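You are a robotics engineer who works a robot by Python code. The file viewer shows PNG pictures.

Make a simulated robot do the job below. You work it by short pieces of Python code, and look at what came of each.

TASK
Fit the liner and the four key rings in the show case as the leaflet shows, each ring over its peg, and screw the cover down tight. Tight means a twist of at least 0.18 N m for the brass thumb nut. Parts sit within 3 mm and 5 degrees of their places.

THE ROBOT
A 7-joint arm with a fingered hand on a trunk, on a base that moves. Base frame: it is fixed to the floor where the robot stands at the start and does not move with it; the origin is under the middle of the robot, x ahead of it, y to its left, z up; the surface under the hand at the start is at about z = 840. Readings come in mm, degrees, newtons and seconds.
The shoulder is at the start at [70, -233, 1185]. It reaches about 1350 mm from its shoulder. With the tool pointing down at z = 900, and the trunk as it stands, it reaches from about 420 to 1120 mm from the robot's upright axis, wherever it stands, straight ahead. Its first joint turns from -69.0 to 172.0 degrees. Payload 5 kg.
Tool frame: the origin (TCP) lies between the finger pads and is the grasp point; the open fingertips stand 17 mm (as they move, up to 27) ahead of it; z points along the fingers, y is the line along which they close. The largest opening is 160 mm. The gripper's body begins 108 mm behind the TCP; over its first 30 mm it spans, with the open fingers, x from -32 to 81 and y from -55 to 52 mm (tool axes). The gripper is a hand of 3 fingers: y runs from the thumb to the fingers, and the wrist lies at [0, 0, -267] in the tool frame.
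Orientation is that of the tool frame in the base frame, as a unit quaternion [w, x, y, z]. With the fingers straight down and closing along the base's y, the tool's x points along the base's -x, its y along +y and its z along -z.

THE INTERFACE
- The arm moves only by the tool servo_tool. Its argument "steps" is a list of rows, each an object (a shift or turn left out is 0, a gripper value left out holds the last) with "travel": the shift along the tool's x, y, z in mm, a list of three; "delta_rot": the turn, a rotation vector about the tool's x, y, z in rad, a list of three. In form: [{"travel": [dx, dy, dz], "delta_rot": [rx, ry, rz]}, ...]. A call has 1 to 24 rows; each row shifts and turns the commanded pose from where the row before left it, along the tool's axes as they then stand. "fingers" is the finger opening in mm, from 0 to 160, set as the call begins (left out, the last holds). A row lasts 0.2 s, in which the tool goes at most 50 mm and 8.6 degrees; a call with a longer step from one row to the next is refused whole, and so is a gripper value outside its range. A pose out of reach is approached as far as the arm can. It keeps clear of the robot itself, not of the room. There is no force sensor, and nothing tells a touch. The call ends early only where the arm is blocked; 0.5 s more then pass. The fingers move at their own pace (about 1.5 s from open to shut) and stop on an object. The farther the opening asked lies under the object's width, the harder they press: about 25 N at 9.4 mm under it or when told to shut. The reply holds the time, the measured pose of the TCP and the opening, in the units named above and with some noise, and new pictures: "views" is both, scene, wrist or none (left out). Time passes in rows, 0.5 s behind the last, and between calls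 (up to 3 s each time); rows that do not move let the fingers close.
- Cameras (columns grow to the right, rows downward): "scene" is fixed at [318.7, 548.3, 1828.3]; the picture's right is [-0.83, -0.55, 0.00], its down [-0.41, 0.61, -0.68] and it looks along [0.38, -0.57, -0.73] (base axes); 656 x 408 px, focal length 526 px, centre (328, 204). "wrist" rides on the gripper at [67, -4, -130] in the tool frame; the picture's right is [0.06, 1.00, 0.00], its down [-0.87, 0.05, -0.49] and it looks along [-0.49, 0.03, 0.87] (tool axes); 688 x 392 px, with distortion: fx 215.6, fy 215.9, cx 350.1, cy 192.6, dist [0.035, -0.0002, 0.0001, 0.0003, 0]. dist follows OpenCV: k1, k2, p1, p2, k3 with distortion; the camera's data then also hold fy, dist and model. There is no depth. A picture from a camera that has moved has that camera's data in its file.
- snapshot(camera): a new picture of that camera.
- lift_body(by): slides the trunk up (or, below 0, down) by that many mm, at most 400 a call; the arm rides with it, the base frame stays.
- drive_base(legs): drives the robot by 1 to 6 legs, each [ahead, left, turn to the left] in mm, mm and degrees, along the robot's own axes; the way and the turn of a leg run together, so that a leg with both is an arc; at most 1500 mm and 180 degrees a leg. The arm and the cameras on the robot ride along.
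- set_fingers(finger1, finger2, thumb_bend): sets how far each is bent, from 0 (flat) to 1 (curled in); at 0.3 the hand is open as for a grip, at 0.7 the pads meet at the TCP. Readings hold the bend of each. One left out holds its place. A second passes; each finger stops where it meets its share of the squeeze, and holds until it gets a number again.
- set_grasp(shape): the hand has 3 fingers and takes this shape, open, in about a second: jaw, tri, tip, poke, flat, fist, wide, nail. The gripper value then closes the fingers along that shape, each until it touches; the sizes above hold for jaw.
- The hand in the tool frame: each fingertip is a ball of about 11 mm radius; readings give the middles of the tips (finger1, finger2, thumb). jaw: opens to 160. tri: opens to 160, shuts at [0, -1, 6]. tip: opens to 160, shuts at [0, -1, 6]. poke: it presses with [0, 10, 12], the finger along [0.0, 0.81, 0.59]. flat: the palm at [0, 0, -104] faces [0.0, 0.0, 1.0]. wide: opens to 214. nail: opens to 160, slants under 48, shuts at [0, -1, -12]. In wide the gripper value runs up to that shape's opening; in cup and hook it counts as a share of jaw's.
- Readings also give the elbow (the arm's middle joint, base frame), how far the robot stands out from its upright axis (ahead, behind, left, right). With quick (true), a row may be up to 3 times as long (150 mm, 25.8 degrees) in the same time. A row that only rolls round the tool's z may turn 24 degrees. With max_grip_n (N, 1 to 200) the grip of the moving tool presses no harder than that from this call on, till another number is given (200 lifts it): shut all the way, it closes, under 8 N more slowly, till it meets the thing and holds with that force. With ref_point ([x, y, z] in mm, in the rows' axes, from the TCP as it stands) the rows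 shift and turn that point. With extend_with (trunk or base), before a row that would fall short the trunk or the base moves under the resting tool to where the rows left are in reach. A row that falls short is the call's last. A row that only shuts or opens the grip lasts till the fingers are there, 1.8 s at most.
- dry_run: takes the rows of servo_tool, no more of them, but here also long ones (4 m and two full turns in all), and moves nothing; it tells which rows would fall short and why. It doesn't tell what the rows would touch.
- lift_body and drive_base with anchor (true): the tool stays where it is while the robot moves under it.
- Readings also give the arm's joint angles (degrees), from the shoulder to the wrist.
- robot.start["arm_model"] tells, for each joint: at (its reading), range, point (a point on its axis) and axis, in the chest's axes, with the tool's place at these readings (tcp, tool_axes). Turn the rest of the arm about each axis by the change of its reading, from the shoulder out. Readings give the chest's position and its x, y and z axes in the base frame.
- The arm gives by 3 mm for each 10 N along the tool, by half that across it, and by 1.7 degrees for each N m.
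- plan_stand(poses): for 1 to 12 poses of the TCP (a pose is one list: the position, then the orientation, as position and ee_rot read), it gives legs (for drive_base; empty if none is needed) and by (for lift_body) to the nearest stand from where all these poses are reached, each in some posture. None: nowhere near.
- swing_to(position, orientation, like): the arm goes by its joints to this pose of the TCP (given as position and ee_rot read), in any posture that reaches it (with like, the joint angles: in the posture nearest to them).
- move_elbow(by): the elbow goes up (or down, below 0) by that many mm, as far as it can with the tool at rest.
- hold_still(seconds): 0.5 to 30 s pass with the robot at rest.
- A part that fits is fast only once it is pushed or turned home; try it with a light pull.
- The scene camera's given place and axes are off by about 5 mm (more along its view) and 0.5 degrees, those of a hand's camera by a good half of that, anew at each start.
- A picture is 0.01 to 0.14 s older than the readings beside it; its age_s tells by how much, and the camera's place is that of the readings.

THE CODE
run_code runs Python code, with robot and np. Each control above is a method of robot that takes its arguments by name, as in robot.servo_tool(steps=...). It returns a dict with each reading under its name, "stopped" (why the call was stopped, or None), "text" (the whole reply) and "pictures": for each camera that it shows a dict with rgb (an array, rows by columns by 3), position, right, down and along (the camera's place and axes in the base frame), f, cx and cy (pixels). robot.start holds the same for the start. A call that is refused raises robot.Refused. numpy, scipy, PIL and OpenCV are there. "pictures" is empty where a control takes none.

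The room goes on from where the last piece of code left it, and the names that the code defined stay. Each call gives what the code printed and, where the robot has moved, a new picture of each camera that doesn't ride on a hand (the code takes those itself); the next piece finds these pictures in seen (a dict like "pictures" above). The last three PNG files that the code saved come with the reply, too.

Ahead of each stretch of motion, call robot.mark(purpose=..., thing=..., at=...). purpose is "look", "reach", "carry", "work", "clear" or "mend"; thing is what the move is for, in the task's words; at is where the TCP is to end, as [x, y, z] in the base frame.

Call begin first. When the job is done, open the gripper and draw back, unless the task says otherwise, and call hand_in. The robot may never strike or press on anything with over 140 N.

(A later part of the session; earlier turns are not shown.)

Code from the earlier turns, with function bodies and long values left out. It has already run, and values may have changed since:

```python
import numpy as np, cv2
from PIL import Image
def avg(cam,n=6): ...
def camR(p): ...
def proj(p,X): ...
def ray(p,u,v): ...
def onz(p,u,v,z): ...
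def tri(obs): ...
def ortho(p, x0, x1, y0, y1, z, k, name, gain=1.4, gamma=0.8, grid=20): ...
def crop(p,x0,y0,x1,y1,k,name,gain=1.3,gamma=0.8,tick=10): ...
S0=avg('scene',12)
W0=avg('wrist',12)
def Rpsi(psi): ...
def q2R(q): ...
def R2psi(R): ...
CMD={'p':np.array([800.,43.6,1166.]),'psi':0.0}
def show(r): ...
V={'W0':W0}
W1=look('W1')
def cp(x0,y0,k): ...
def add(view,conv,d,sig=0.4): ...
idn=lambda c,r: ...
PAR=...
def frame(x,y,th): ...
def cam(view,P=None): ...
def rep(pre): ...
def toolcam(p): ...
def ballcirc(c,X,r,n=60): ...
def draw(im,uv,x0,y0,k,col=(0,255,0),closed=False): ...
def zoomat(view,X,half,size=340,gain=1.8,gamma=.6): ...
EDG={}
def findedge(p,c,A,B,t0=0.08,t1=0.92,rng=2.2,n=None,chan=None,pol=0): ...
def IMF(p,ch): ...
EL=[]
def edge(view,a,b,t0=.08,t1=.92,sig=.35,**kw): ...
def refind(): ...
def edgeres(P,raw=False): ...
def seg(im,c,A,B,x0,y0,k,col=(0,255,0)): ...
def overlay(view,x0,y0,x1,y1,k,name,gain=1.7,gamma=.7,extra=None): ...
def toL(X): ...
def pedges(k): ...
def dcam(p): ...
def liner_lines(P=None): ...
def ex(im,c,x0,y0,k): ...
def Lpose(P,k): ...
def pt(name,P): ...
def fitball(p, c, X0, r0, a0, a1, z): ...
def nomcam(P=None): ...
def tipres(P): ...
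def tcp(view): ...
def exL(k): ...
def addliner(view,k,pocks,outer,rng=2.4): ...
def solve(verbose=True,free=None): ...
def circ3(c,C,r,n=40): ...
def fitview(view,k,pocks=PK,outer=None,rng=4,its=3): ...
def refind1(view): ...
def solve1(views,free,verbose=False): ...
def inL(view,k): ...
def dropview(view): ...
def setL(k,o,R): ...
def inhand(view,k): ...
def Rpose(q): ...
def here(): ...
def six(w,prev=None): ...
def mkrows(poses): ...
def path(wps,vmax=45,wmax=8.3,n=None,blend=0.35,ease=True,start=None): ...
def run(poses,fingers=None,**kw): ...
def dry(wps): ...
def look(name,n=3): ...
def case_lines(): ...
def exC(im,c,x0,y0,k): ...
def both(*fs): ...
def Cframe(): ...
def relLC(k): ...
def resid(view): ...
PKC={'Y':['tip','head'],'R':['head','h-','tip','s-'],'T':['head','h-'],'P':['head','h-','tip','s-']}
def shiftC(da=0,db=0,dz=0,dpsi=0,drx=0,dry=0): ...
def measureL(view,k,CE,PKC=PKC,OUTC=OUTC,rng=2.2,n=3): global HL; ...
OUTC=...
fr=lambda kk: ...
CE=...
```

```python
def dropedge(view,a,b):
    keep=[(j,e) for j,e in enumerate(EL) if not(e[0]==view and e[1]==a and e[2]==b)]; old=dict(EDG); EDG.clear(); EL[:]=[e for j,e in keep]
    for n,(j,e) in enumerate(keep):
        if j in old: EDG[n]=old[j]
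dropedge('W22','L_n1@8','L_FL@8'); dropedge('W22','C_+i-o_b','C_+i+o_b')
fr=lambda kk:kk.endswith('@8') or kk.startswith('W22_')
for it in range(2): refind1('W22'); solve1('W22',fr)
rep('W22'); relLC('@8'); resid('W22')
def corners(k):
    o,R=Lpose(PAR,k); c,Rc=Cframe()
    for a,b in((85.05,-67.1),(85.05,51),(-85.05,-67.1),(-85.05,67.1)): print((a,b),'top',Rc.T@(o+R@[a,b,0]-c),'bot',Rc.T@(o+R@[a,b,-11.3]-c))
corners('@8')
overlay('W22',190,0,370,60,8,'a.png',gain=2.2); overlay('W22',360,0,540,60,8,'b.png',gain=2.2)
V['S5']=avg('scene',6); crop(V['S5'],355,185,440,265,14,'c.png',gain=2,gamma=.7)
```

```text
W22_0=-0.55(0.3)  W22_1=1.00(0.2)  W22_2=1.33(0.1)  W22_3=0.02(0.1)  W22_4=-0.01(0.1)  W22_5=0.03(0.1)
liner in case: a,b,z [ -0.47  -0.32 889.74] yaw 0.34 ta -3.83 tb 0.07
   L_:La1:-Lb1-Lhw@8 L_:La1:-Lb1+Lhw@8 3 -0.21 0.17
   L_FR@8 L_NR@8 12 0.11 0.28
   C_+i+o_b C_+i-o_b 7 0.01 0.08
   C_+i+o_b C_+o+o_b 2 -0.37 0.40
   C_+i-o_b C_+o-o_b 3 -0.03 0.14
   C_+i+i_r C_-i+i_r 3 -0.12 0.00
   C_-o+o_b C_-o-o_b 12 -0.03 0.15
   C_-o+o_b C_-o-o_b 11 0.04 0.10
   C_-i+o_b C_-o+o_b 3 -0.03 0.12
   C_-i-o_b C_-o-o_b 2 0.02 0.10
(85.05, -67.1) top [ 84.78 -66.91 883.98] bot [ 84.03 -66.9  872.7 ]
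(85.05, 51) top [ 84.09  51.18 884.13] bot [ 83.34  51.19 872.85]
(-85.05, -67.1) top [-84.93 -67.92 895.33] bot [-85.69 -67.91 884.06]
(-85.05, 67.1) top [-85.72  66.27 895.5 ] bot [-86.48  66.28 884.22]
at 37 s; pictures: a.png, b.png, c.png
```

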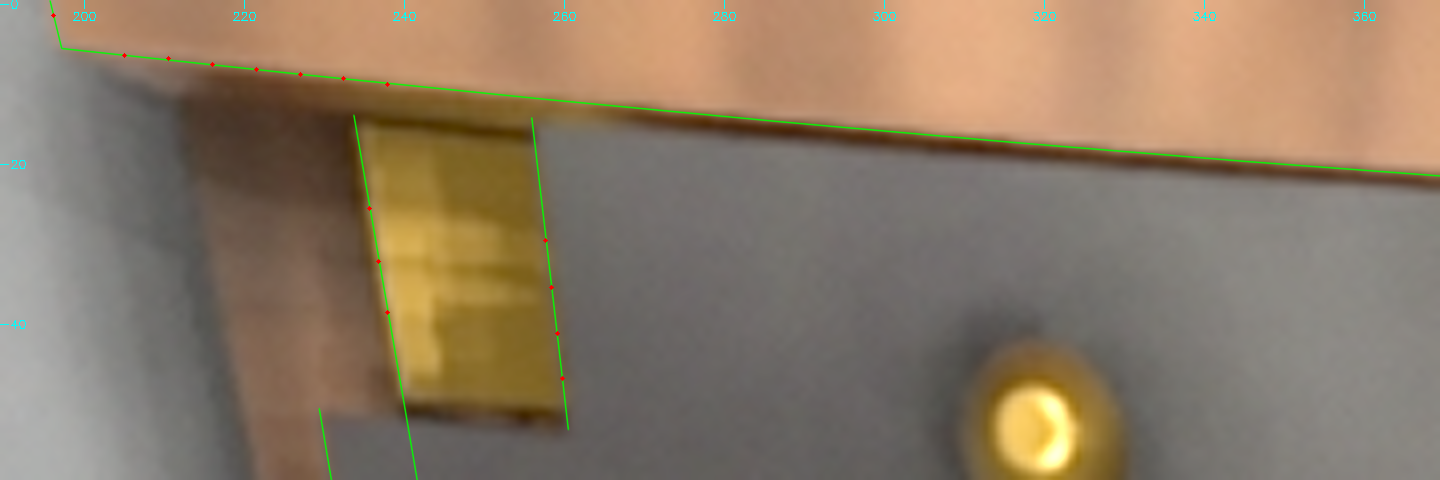

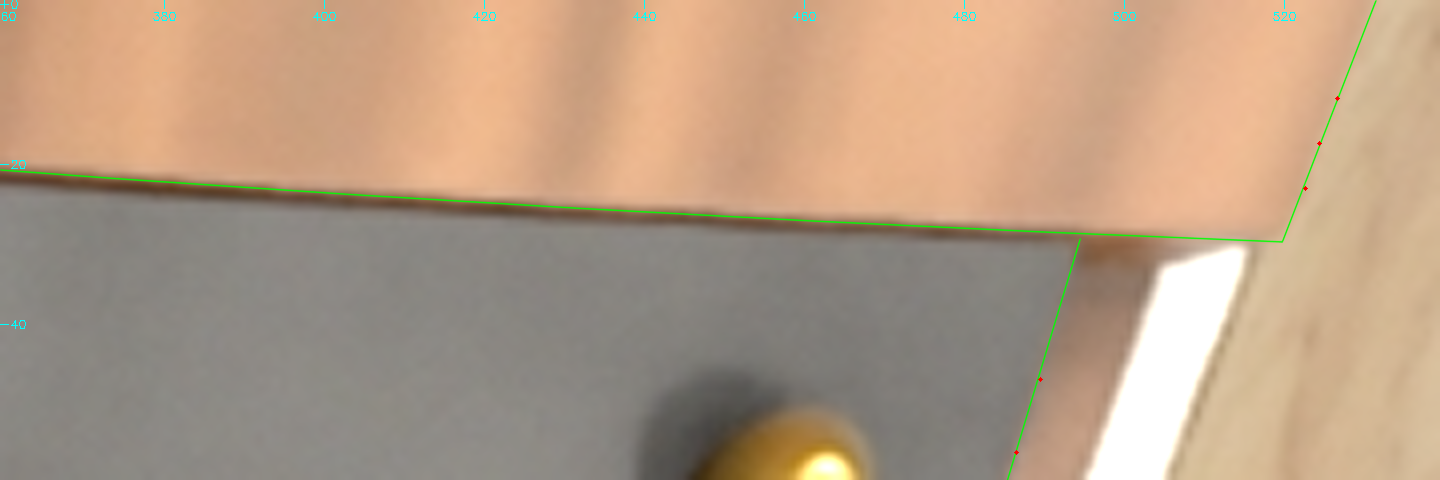

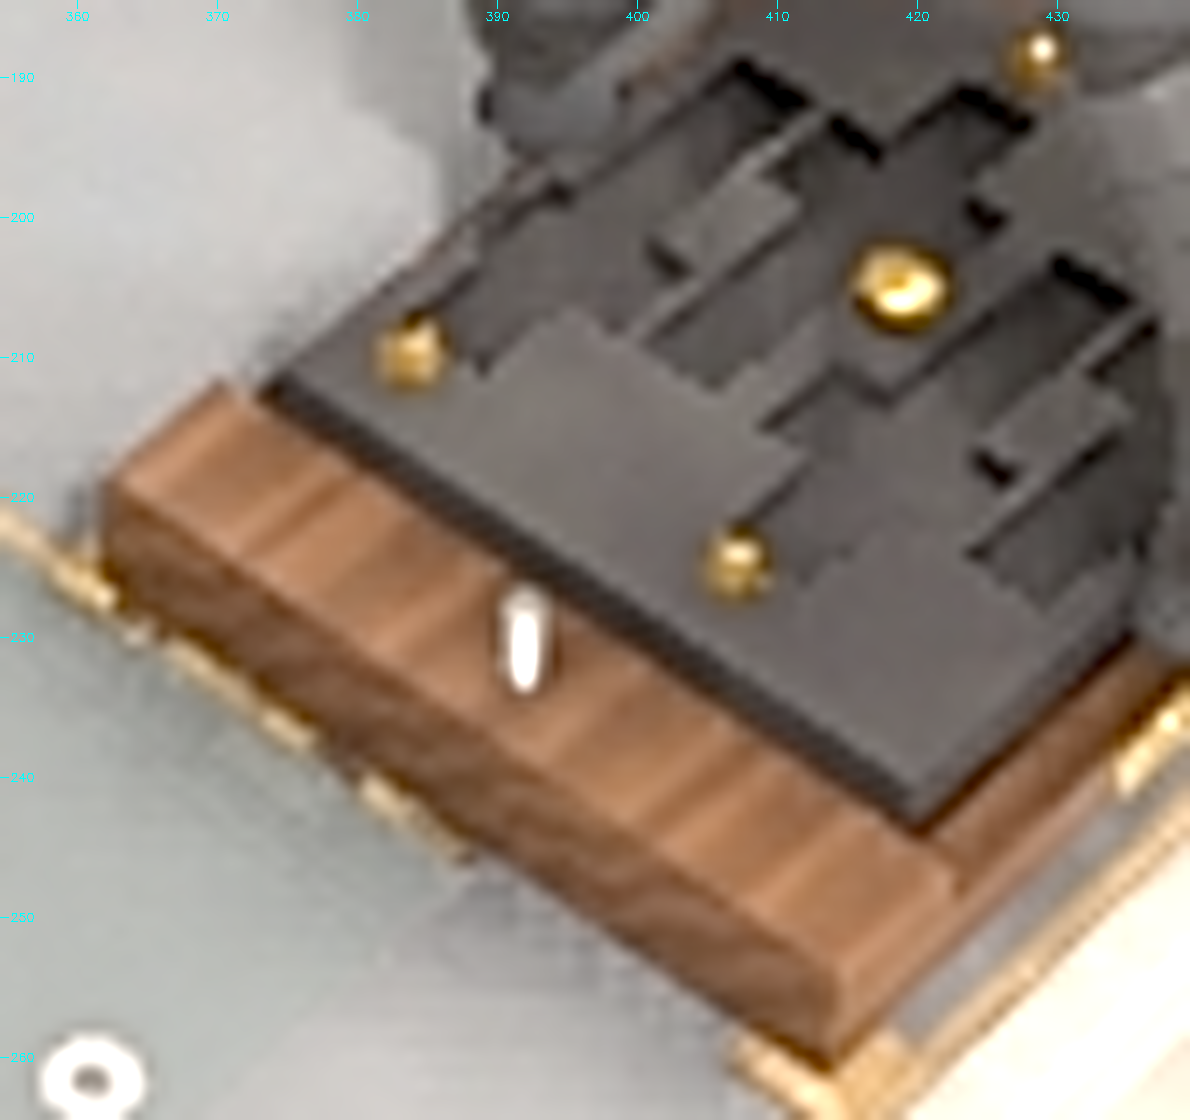

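```python
HL=inhand('W22','@8')
r=run([shiftC(1.0,.2,0,-.2),shiftC(1.9,.3,0,-.3),shiftC(1.9,.3,0,-.3),shiftC(1.7,.3,-1.5,-.3),shiftC(1.5,.3,-3.5,-.3)])
CE=[('C_+i+o_b','C_+i-o_b',.015,.95),('C_+i-o_b','C_+o-o_b',.05,.22),('C_+i+i_r','C_-i+i_r',.02,.07),('C_+i+o_r','C_-i+o_r',.05,.35),('C_+i-o_r','C_-i-o_r',.05,.35),('C_-o+o_b','C_-o-o_b',.06,.44),('C_-o+o_b','C_-o-o_b',.56,.92),('C_-i+o_b','C_-o+o_b',.1,.8),('C_-i-o_b','C_-o-o_b',.15,.7)]
OUTC=[('L_n1','L_ni',.3,.9),('L_FR','L_NR',.42,.8),('L_n2','L_NR',.03,.35),('L_FL','L_FR',.03,.35)]
measureL('W23','@9',CE,OUTC=OUTC,rng=2.6); corners('@9')
overlay('W23',170,0,570,320,4,'a.png',gain=2)
```

```text
t 38.3 pos [612.5, -285.1, 894.3] psi 79.86 tilt [ 1.35 -0.36] cmd [ 612.62 -288.12  892.  ] 79.83 w 128.4 stop None
   tips [[15.0, 74.1, 6.3], [-15.3, 74.0, 7.9], [0.2, -75.5, 5.9]] q [127.3, 47.6, -129.7, 127.6, -67.3, 11.3, -5.9]
W23_0=0.85(0.3)  W23_1=2.06(0.2)  W23_2=0.67(0.1)  W23_3=-0.19(0.1)  W23_4=-0.00(0.1)  W23_5=-0.09(0.1)
liner in case: a,b,z [ -0.53   0.35 886.87] yaw -0.07 ta 0.70 tb 0.06
   C_+i+o_b C_+i-o_b 13 0.46 1.27
   C_+i-o_b C_+o-o_b 3 -0.19 0.09
   C_+i+i_r C_-i+i_r 4 0.10 0.04
   C_+i+o_r C_-i+o_r 12 0.00 0.18
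   C_+i-o_r C_-i-o_r 14 -0.29 0.11
   C_-o+o_b C_-o-o_b 12 -0.11 0.14
   C_-o+o_b C_-o-o_b 12 -0.15 0.12
   C_-i+o_b C_-o+o_b 3 0.07 0.00
   C_-i-o_b C_-o-o_b 2 -0.25 0.05
in hand [ 0.72 -1.39  7.16] [-1.33  0.4  -0.16] tcp off [0.23 2.57 1.99]
(85.05, -67.1) top [ 84.44 -66.85 887.84] bot [ 84.58 -66.84 876.54]
(85.05, 51) top [ 84.58  51.25 887.97] bot [ 84.72  51.26 876.67]
(-85.05, -67.1) top [-85.65 -66.65 885.75] bot [-85.51 -66.64 874.45]
(-85.05, 67.1) top [-85.49  67.55 885.9 ] bot [-85.35  67.56 874.6 ]
at 38 s; pictures: scene, a.png
```

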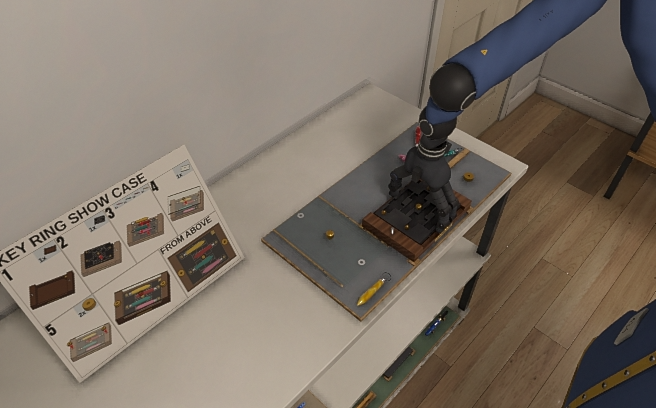

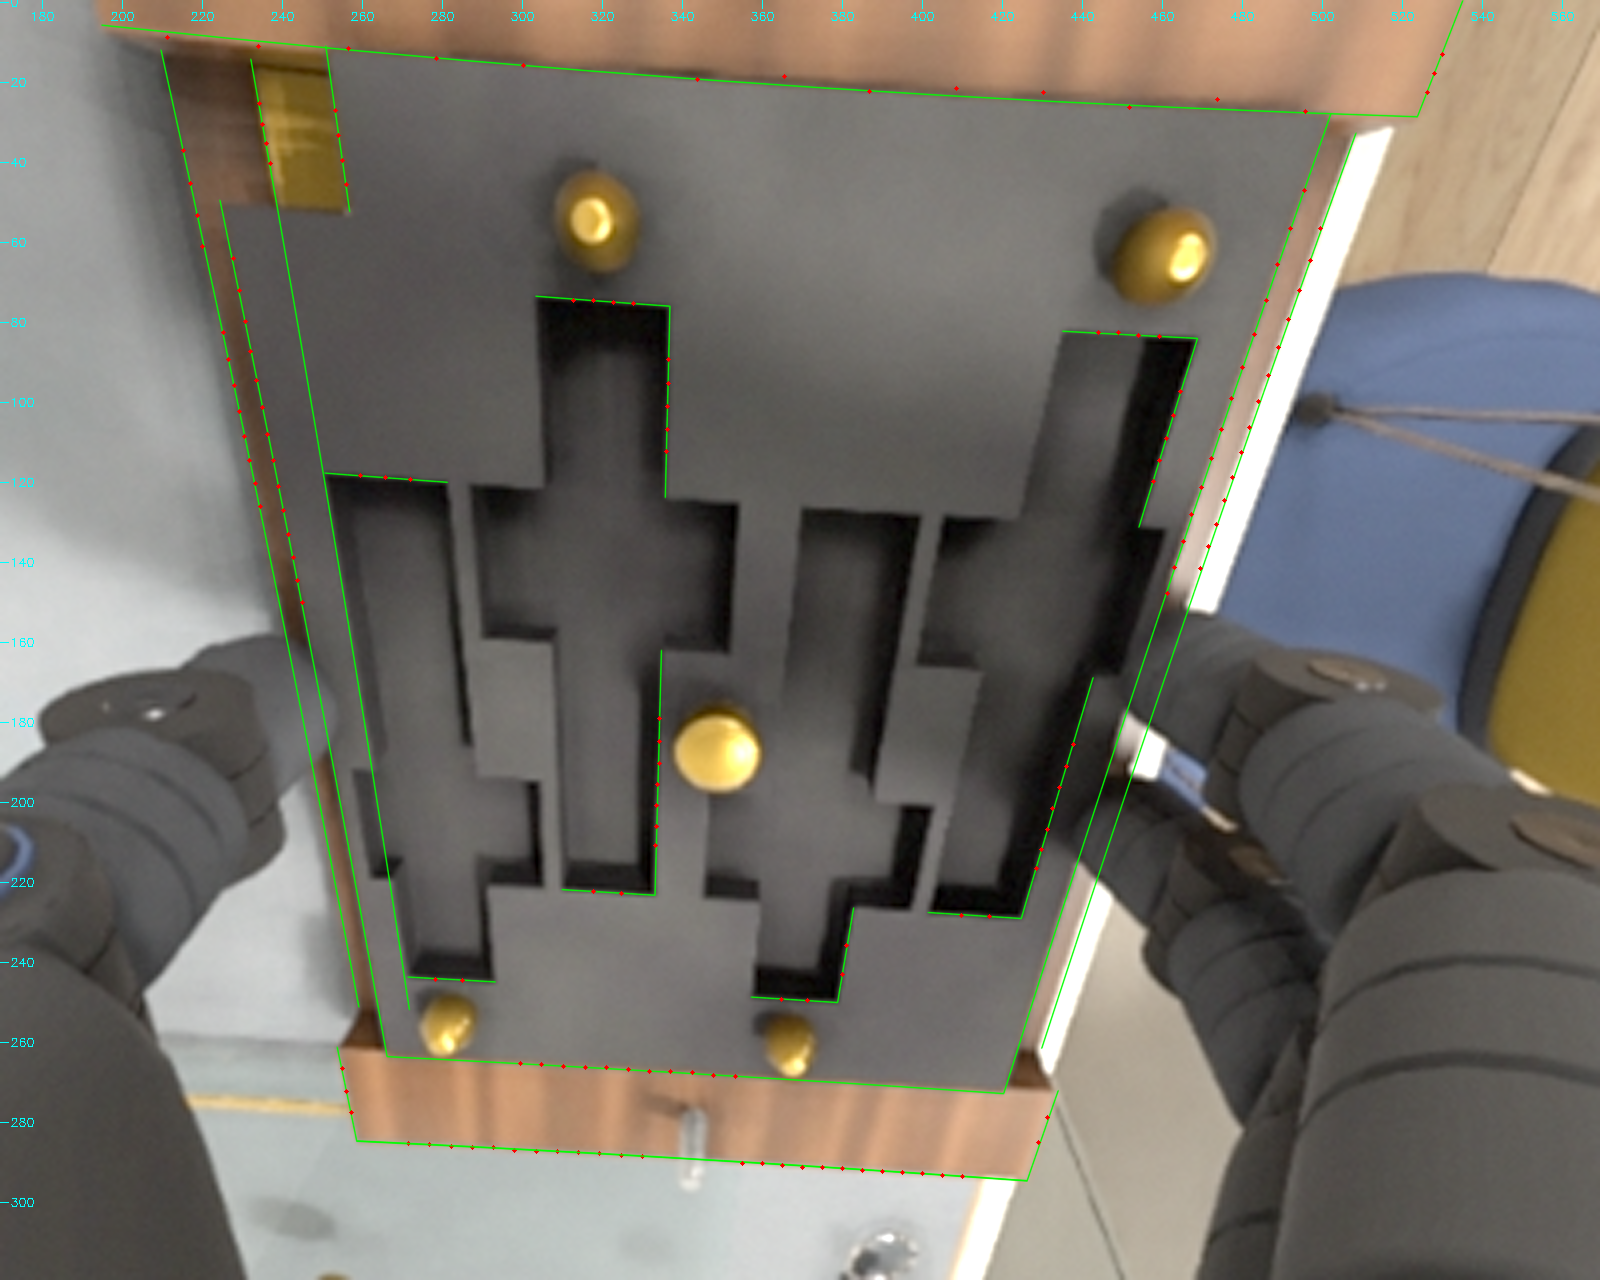

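```python
dropedge('W23','C_+i+o_b','C_+i-o_b'); edge('W23','C_+i+o_b','C_+i-o_b',.015,.13,rng=1.5); edge('W23','C_+i+o_b','C_+o+o_b',.01,.06,rng=2)
fr=lambda kk:kk.endswith('@9') or kk.startswith('W23_')
for it in range(3): refind1('W23'); solve1('W23',fr)
rep('W23'); relLC('@9'); resid('W23'); corners('@9'); print(tcp('W23')[0]-CMD['p'])
overlay('W23',185,0,285,70,9,'a.png',gain=2.2); overlay('W23',245,235,445,305,7,'b.png',gain=2); overlay('W23',460,0,560,70,9,'c.png',gain=1.6)
```

```text
W23_0=0.81(0.3)  W23_1=1.32(0.2)  W23_2=0.29(0.1)  W23_3=-0.07(0.1)  W23_4=-0.05(0.1)  W23_5=-0.06(0.1)
liner in case: a,b,z [  0.04   0.3  886.98] yaw -0.01 ta 0.60 tb 0.04
   C_+i-o_b C_+o-o_b 3 -0.11 0.12
   C_+i+i_r C_-i+i_r 4 0.10 0.00
   C_+i+o_r C_-i+o_r 11 0.04 0.17
   C_+i-o_r C_-i-o_r 14 -0.24 0.09
   C_-o+o_b C_-o-o_b 12 -0.04 0.14
   C_-o+o_b C_-o-o_b 12 -0.09 0.10
   C_-i+o_b C_-o+o_b 3 0.06 0.05
   C_-i-o_b C_-o-o_b 2 0.10 0.10
   C_+i+o_b C_+i-o_b 7 0.04 0.07
   C_+i+o_b C_+o+o_b 2 0.15 0.05
(85.05, -67.1) top [ 85.07 -66.82 887.82] bot [ 85.19 -66.81 876.52]
(85.05, 51) top [ 85.1   51.28 887.91] bot [ 85.22  51.29 876.61]
(-85.05, -67.1) top [-85.02 -66.77 886.04] bot [-84.9  -66.76 874.74]
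(-85.05, 67.1) top [-84.99  67.43 886.14] bot [-84.87  67.44 874.84]
[0.09 2.   2.1 ]
at 38 s; pictures: a.png, b.png, c.png
```

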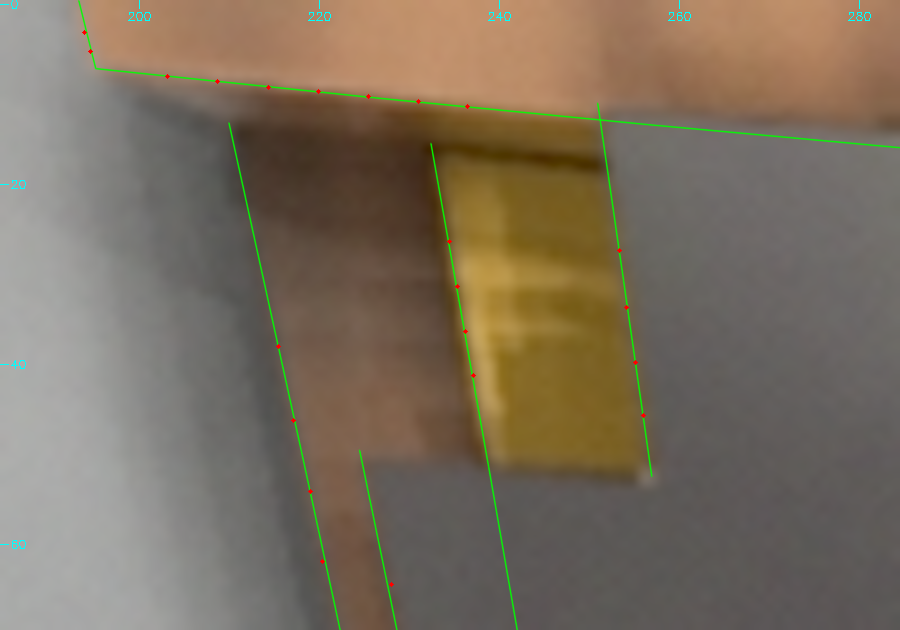

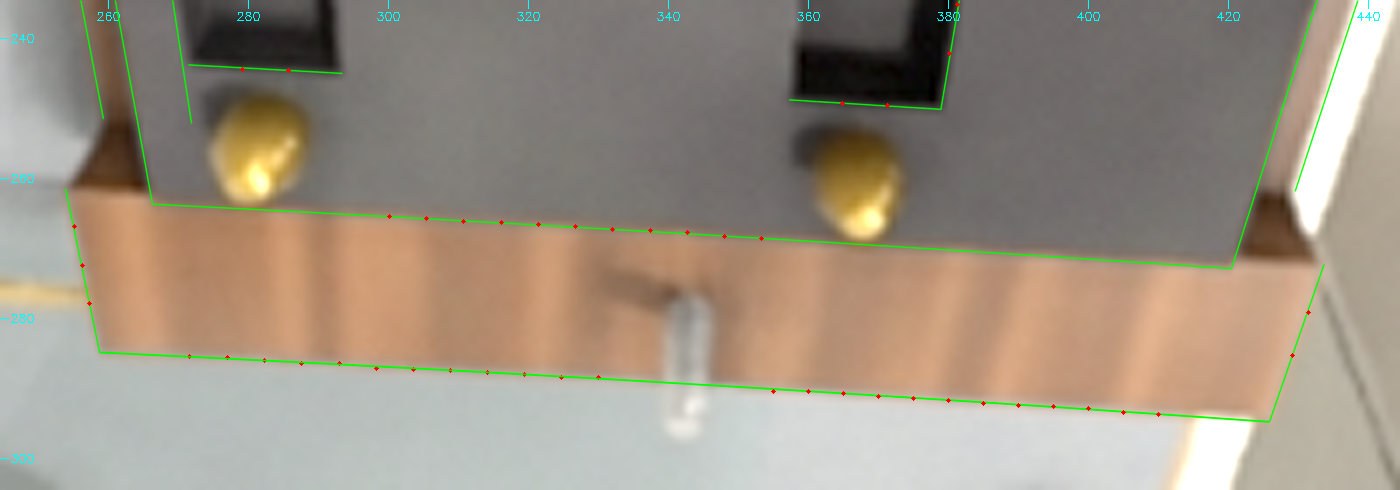

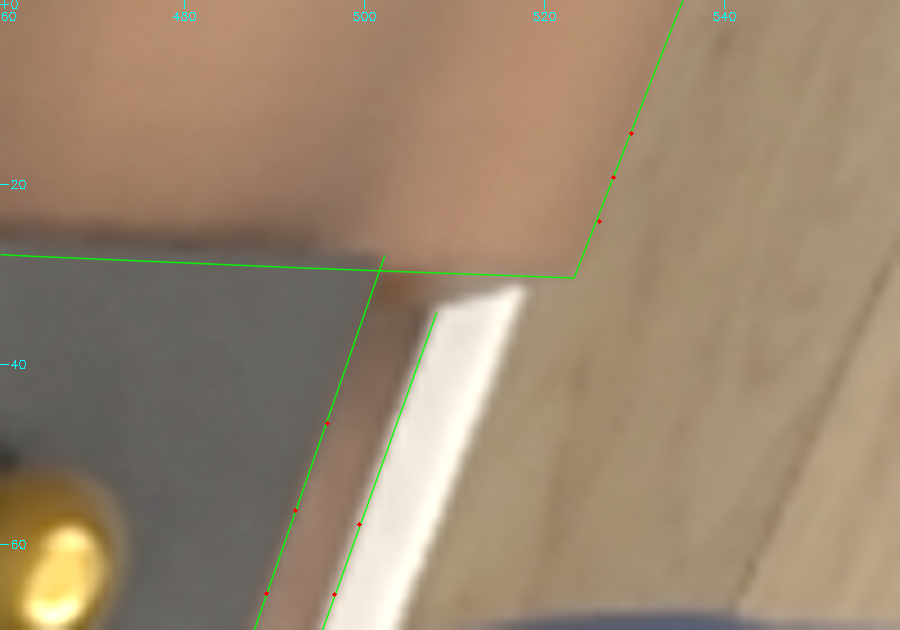

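```python
HL=inhand('W23','@9')
r=run([shiftC(-.9,-.3,-1.5),shiftC(-.9,-.3,-3),shiftC(-.9,-.3,-4.6)])
CE=[('C_+i+o_b','C_+i-o_b',.015,.13),('C_+i-o_b','C_+o-o_b',.05,.2),('C_+i+i_r','C_-i+i_r',.02,.07),('C_+i+o_r','C_-i+o_r',.05,.35),('C_+i-o_r','C_-i-o_r',.05,.35),('C_-o+o_b','C_-o-o_b',.06,.44),('C_-o+o_b','C_-o-o_b',.56,.92),('C_-i+o_b','C_-o+o_b',.1,.8),('C_-i-o_b','C_-o-o_b',.15,.7)]
OUTC=[('L_n1','L_ni',.3,.9),('L_n2','L_NR',.03,.35),('L_FL','L_FR',.03,.35)]
measureL('W24','@10',CE,OUTC=OUTC,rng=2.2); corners('@10')
overlay('W24',170,0,570,320,4,'a.png',gain=2)
```

```text
t 39.1 pos [609.8, -284.8, 889.5] psi 79.86 tilt [ 1.28 -0.28] cmd [ 612.48 -287.18  887.4 ] 79.83 w 127.5 stop None
   tips [[15.0, 74.1, 6.3], [-15.3, 74.0, 7.9], [-0.5, -77.3, 4.9]] q [126.9, 47.6, -129.7, 127.6, -67.2, 10.9, -5.8]
W24_0=0.03(0.3)  W24_1=0.02(0.2)  W24_2=-0.38(0.1)  W24_3=-0.00(0.1)  W24_4=-0.02(0.1)  W24_5=0.01(0.1)
liner in case: a,b,z [  0.09  -0.21 883.31] yaw -0.01 ta 0.41 tb 0.25
   L_:La1:-Lb1-Lhw@10 L_:La1:-Lb1+Lhw@10 4 -0.19 0.26
   L_n1@10 L_ni@10 4 0.12 0.20
   L_n2@10 L_NR@10 12 -0.25 0.67
   L_FL@10 L_FR@10 14 0.03 0.21
   C_+i+o_b C_+i-o_b 8 0.01 0.08
   C_+i-o_b C_+o-o_b 2 -0.76 0.55
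   C_+i+i_r C_-i+i_r 4 0.07 0.05
   C_+i+o_r C_-i+o_r 12 -0.07 0.13
   C_+i-o_r C_-i-o_r 14 -0.26 0.06
   C_-o+o_b C_-o-o_b 13 0.01 0.09
   C_-o+o_b C_-o-o_b 12 -0.08 0.09
   C_-i+o_b C_-o+o_b 3 0.11 0.00
   C_-i-o_b C_-o-o_b 2 0.05 0.15
in hand [ 0.84 -1.68  6.76] [-1.04  0.19 -0.16] tcp off [-0.53  1.27  2.63]
(85.05, -67.1) top [ 85.12 -67.33 883.62] bot [ 85.2  -67.28 872.32]
(85.05, 51) top [ 85.15  50.77 884.15] bot [ 85.23  50.82 872.85]
(-85.05, -67.1) top [-84.97 -67.28 882.4 ] bot [-84.89 -67.23 871.1 ]
(-85.05, 67.1) top [-84.94  66.91 883.  ] bot [-84.86  66.96 871.7 ]
at 39 s; pictures: scene, a.png
```

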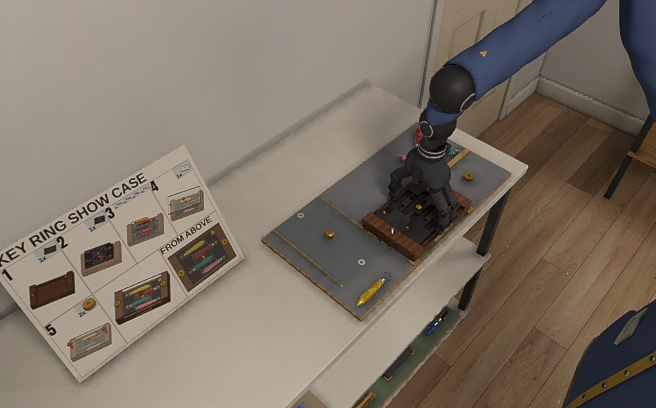

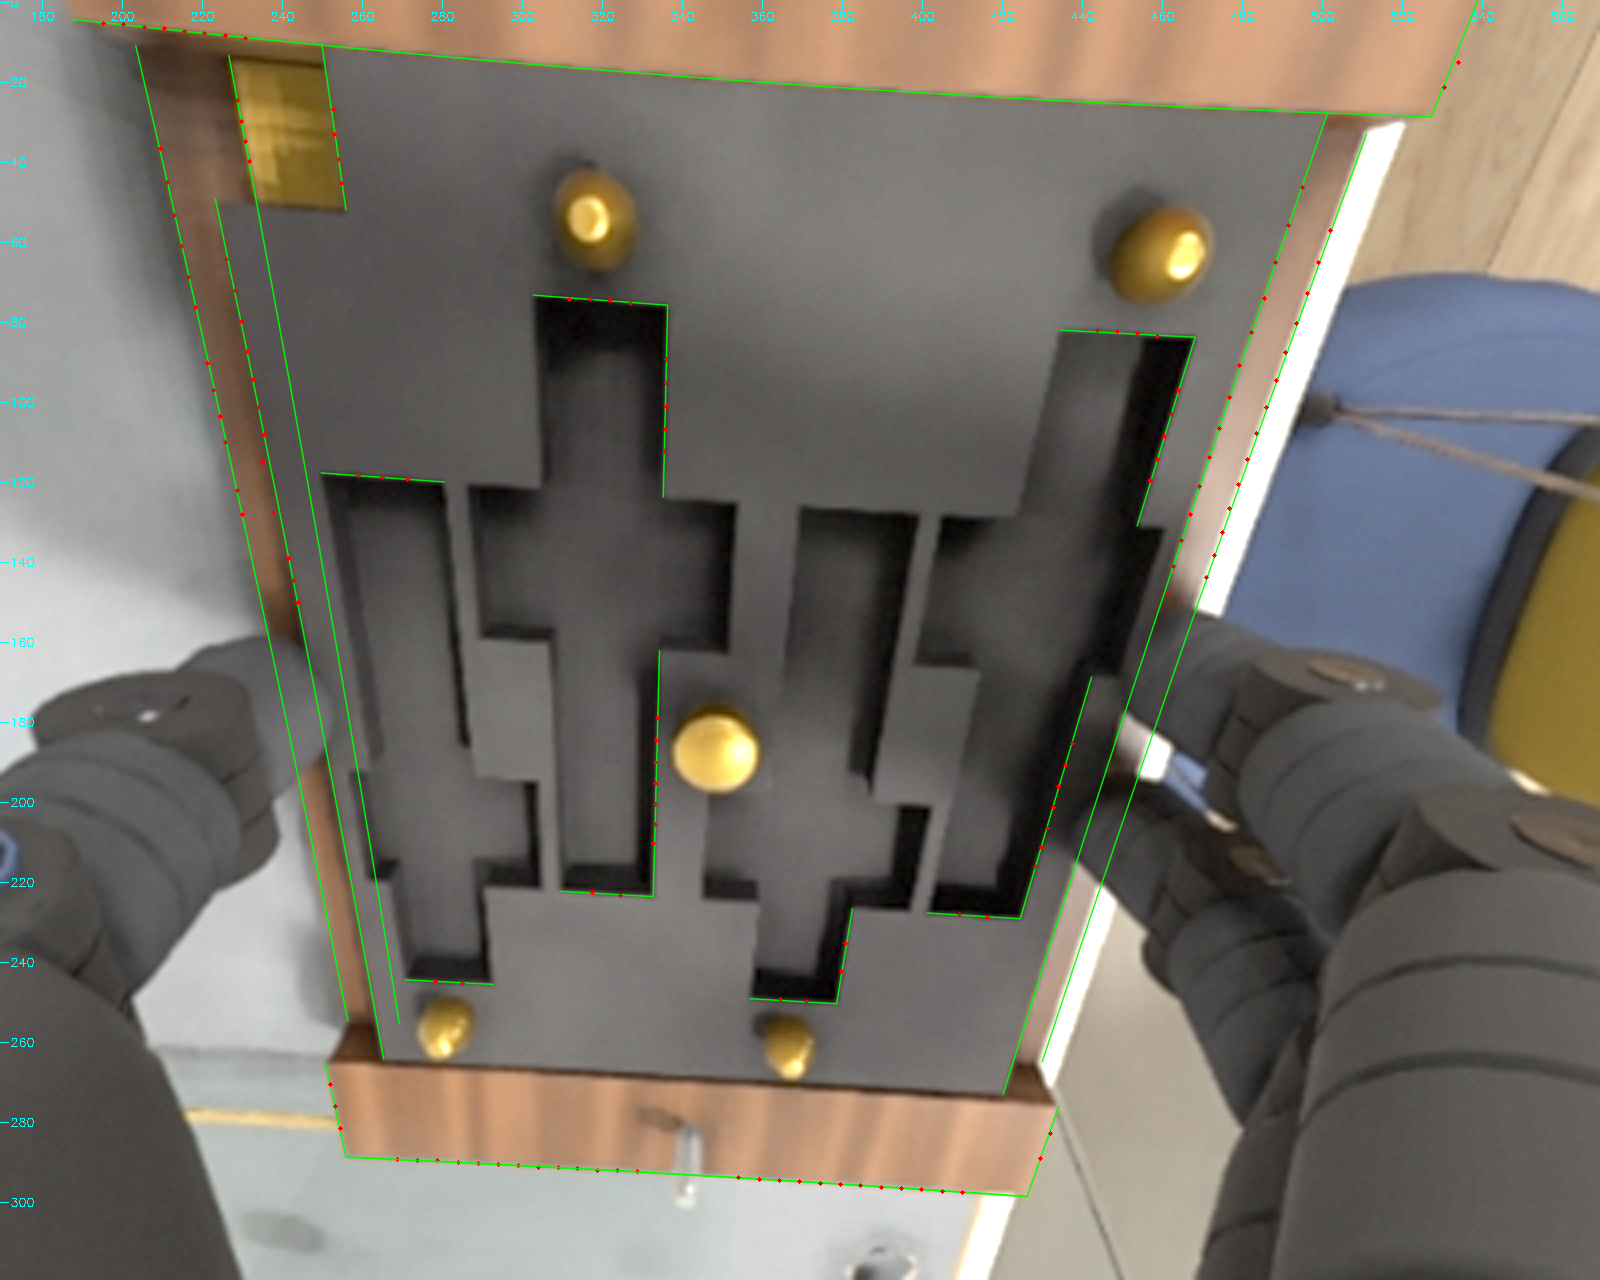

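```python
HL=inhand('W24','@10')
r=run([here()],fingers=140)
look('W25',3)
setL('@11',Cframe()[0]+[0,0,872.8],Cframe()[1])
overlay('W25',170,0,570,320,4,'a.png',gain=2,extra=both(exL('@11'),exC))
```

```text
t 40.5 pos [609.5, -285.3, 889.0] psi 80.02 tilt [ 1.26 -0.44] cmd [ 612.48 -287.18  887.4 ] 79.83 w 140.3 stop None
   tips [[14.9, 81.2, 5.6], [-15.3, 80.9, 6.1], [0.3, -82.0, 5.0]] q [126.8, 47.6, -129.7, 127.7, -67.2, 10.8, -5.9]
at 41 s; pictures: scene, a.png
```

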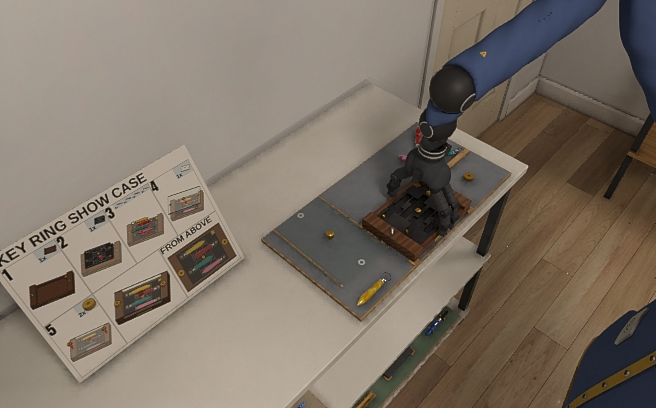

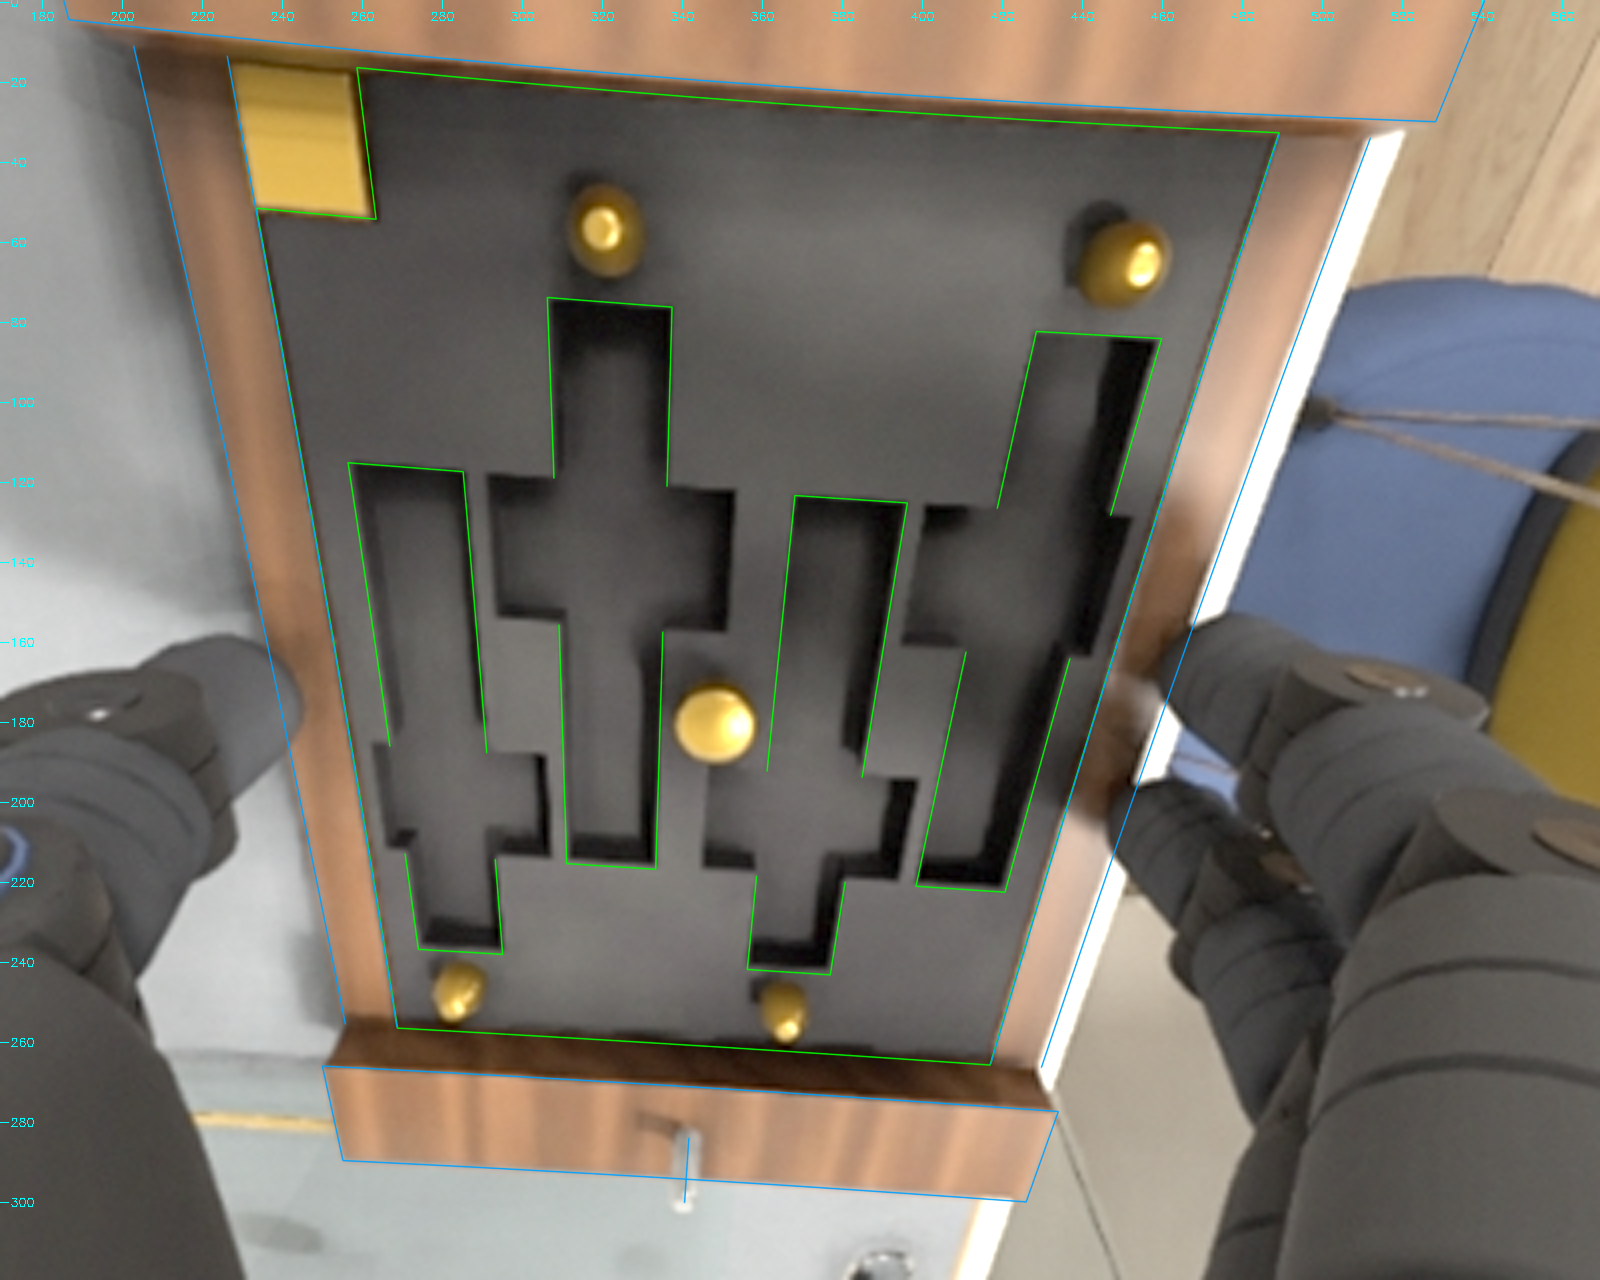

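```python
addliner('W25','@11',PKC,[('L_n1','L_ni',.3,.9),('L_ni','L_n2',.2,.8)],rng=2)
for a,b,t0,t1 in [('C_+i+o_b','C_+i-o_b',.015,.95),('C_+i+o_r','C_-i+o_r',.05,.35),('C_+i+o_r','C_-i+o_r',.75,.95),('C_+i-o_r','C_-i-o_r',.05,.35),('C_-o+o_b','C_-o-o_b',.06,.44),('C_-o+o_b','C_-o-o_b',.56,.92),('C_-i+o_b','C_-i-o_b',.06,.94),('C_-i+o_b','C_-o+o_b',.1,.8),('C_-i-o_b','C_-o-o_b',.15,.7)]: edge('W25',a,b,t0,t1,rng=2)
for it in range(3): refind1('W25'); solve1('W25',lambda kk:kk.endswith('@11') or kk.startswith('W25_'))
rep('W25'); relLC('@11'); resid('W25')
V['S6']=avg('scene',8)
ortho(cam('S6'),550,650,-130,30,860,8,'a.png',grid=10)
crop(V['W25'],300,260,440,392,8,'b.png',gain=1.3)
crop(V['W19'],200,255,440,392,6,'c.png',gain=1.3)
```

```text
W25_0=0.11(0.3)  W25_1=0.12(0.2)  W25_2=-0.36(0.1)  W25_3=-0.04(0.1)  W25_4=-0.01(0.1)  W25_5=-0.01(0.1)
liner in case: a,b,z [  0.3    0.04 872.67] yaw -0.06 ta 0.95 tb 0.69
   L_:La2:Lb1-Lhw@11 L_:La2:Lb1+Lhw@11 3 -0.40 0.12
   L_:-La1:Lb1-Lhw@11 L_:-La1:Lb1+Lhw@11 2 -0.30 0.10
   L_:La1:Lb2-Lhw@11 L_:La1:Lb2+Lhw@11 3 0.45 0.09
   L_:La2:Lb2-Lhw@11 L_:La1:Lb2-Lhw@11 5 -0.38 0.15
   L_:-La2:Lb2-Lhw@11 L_:La3:Lb2-Lhw@11 7 -0.21 0.15
   L_:La2:-Lb1-Lhw@11 L_:La1:-Lb1-Lhw@11 5 0.44 0.08
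   L_:-La2:-Lb1-Lhw@11 L_:-La2:-Lb1+Lhw@11 2 0.25 0.05
   L_n1@11 L_ni@11 4 -1.08 0.05
   L_ni@11 L_n2@11 3 -0.28 0.08
   C_+i+o_b C_+i-o_b 14 0.03 0.09
   C_+i+o_r C_-i+o_r 14 0.03 0.13
   C_+i+o_r C_-i+o_r 4 0.00 0.08
   C_+i-o_r C_-i-o_r 14 -0.06 0.12
   C_-o+o_b C_-o-o_b 13 0.01 0.10
   C_-o+o_b C_-o-o_b 12 -0.03 0.13
   C_-i+o_b C_-i-o_b 14 -0.08 0.08
   C_-i+o_b C_-o+o_b 3 0.07 0.08
   C_-i-o_b C_-o-o_b 2 -0.05 0.05
at 41 s; pictures: a.png, b.png, c.png
```

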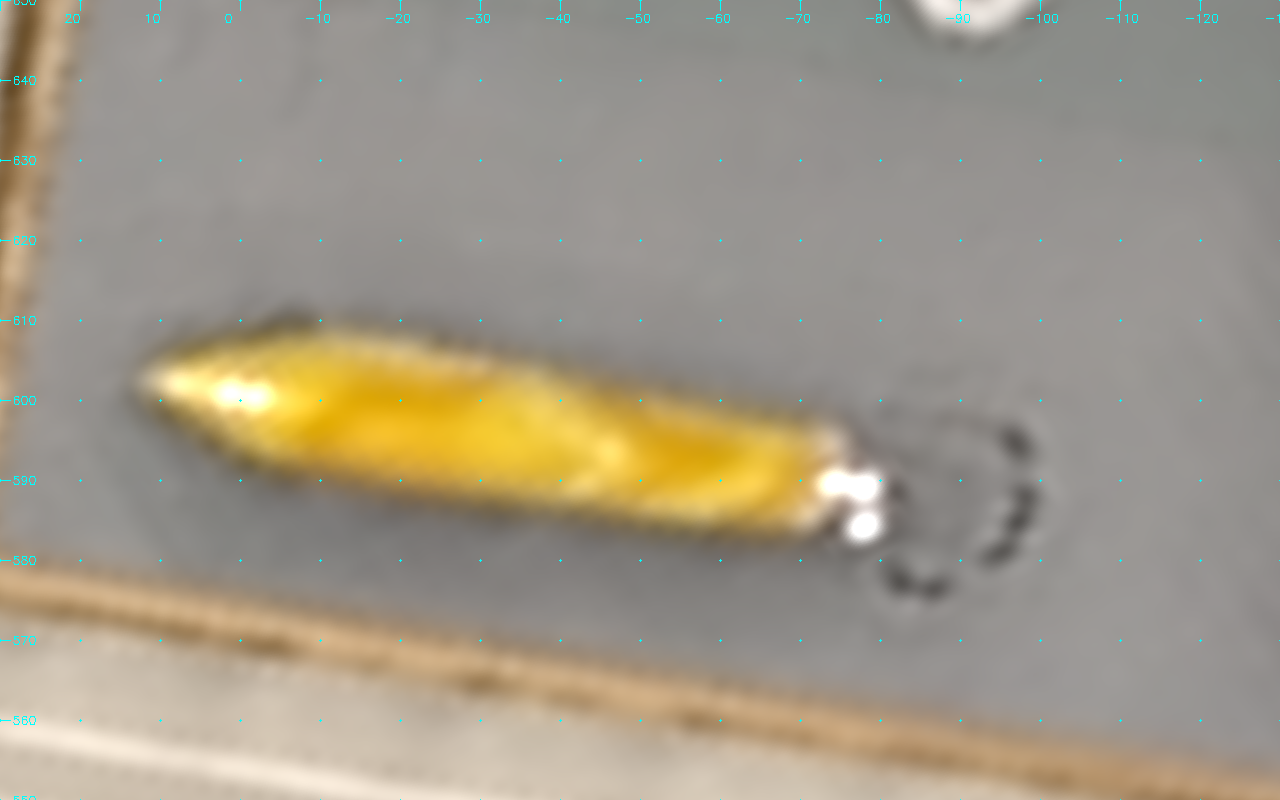

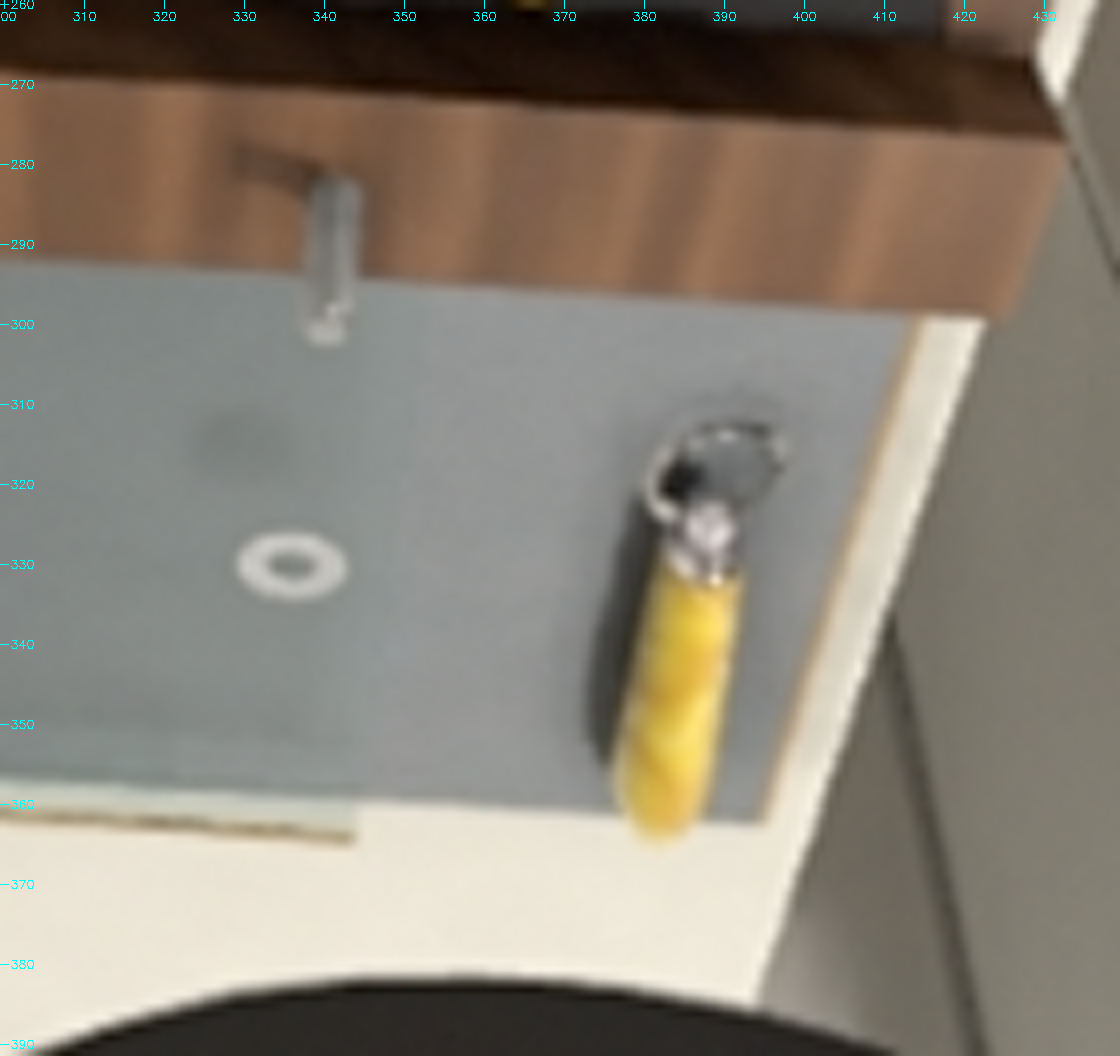

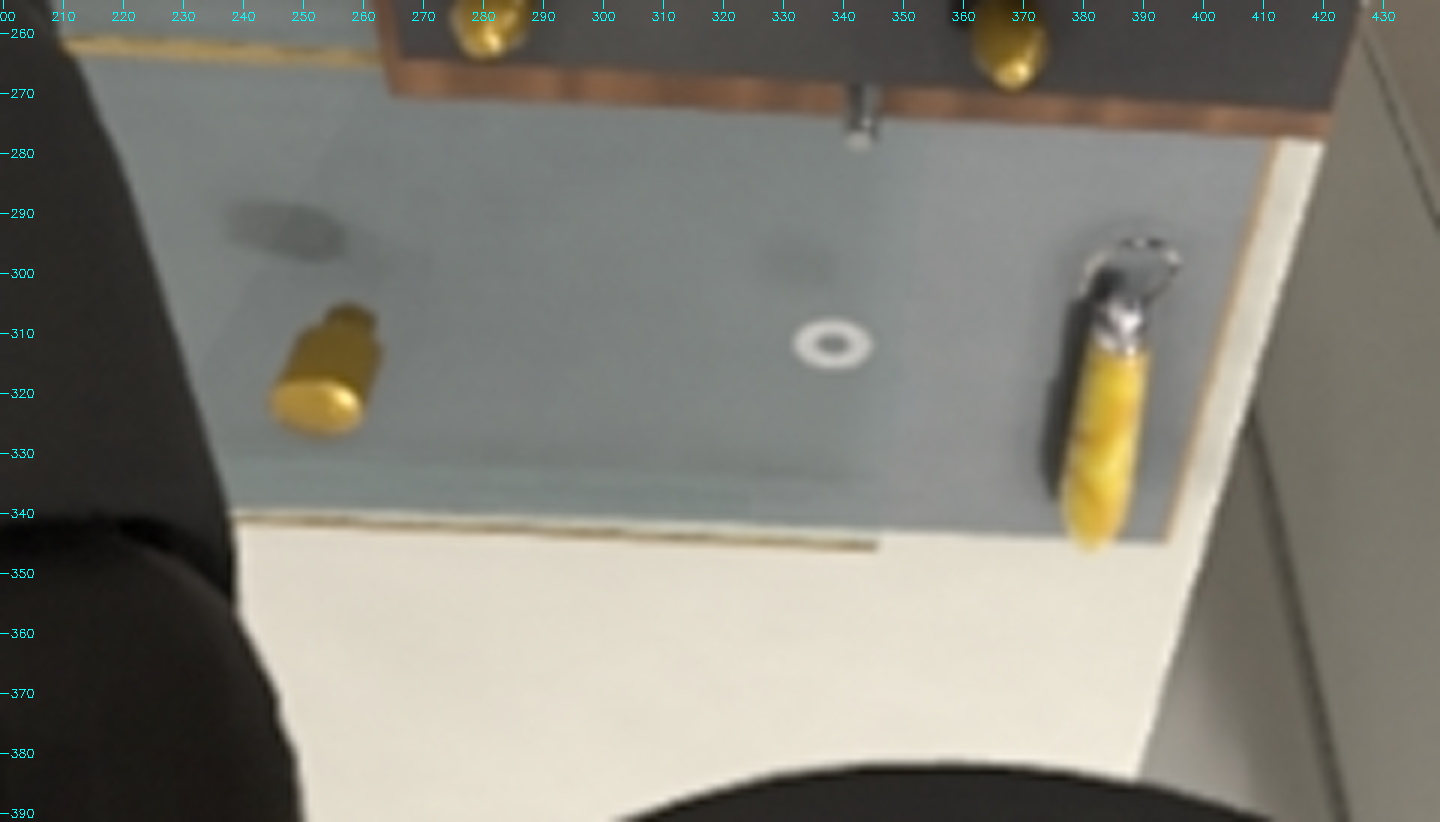

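```python
dropedge('W25','L_n1@11','L_ni@11'); dropedge('W25','L_ni@11','L_n2@11')
for it in range(3): refind1('W25'); solve1('W25',lambda kk:kk.endswith('@11') or kk.startswith('W25_'))
relLC('@11'); resid('W25')
c=cam('W25'); o,R=Lpose(PAR,'@11'); f=cp(170,0,4)
for q in[(607,231),(1122,264)]: print('peg base',R.T@(onz(c,*f(*q),873.5)-o))
def leaf(p,pegs,name):
    dst=np.array([(-70.7,51.1),(70.7,19.0),(-70.7,-19.0),(70.7,-51.1)]); k=6
    H=cv2.getPerspectiveTransform(np.float32(pegs),np.float32([((a+120)*k,(85-b)*k) for a,b in dst]))
    im=cv2.warpPerspective(p['rgb'].astype(np.float32),H,(240*k,170*k),flags=cv2.INTER_CUBIC)
    im=(255*np.clip(im/255*1.5,0,1)**.8).astype(np.uint8).copy()
    for a in range(-110,111,10): cv2.line(im,((a+120)*k,0),((a+120)*k,10),(0,255,255)); cv2.putText(im,str(a),((a+120)*k-12,22),0,.4,(0,255,255))
    for (a,b) in dst:
        s=np.sign(a); cv2.rectangle(im,(int((120-s*37)*k),int((85-b-8.9)*k)),(int((120+s*61.6)*k),int((85-b+8.9)*k)),(0,255,0),1)
    Image.fromarray(im).save(name)
f=cp(155,215,14); leaf(S0,[f(372,586),f(854,377),f(498,797),f(966,586)],'a.png')
f=cp(335,150,9); leaf(W0,[f(606,494),f(248,349),f(603,339),f(266,202)],'b.png')
crop(W1,570,0,688,80,11,'c.png',gain=1.2)
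```

```text
liner in case: a,b,z [  0.1   -0.1  871.75] yaw -0.02 ta 0.22 tb 0.06
   C_+i+o_b C_+i-o_b 14 0.03 0.09
   C_+i+o_r C_-i+o_r 14 0.04 0.13
   C_+i+o_r C_-i+o_r 4 -0.00 0.08
   C_+i-o_r C_-i-o_r 14 -0.05 0.12
   C_-o+o_b C_-o-o_b 13 0.00 0.10
   C_-o+o_b C_-o-o_b 12 -0.03 0.11
   C_-i+o_b C_-i-o_b 14 -0.07 0.09
   C_-i+o_b C_-o+o_b 3 0.06 0.12
   C_-i-o_b C_-o-o_b 2 -0.04 0.05
peg base [70.19 19.32  1.46]
peg base [ 70.37 -51.62   1.54]
at 41 s; pictures: a.png, b.png, c.png
```

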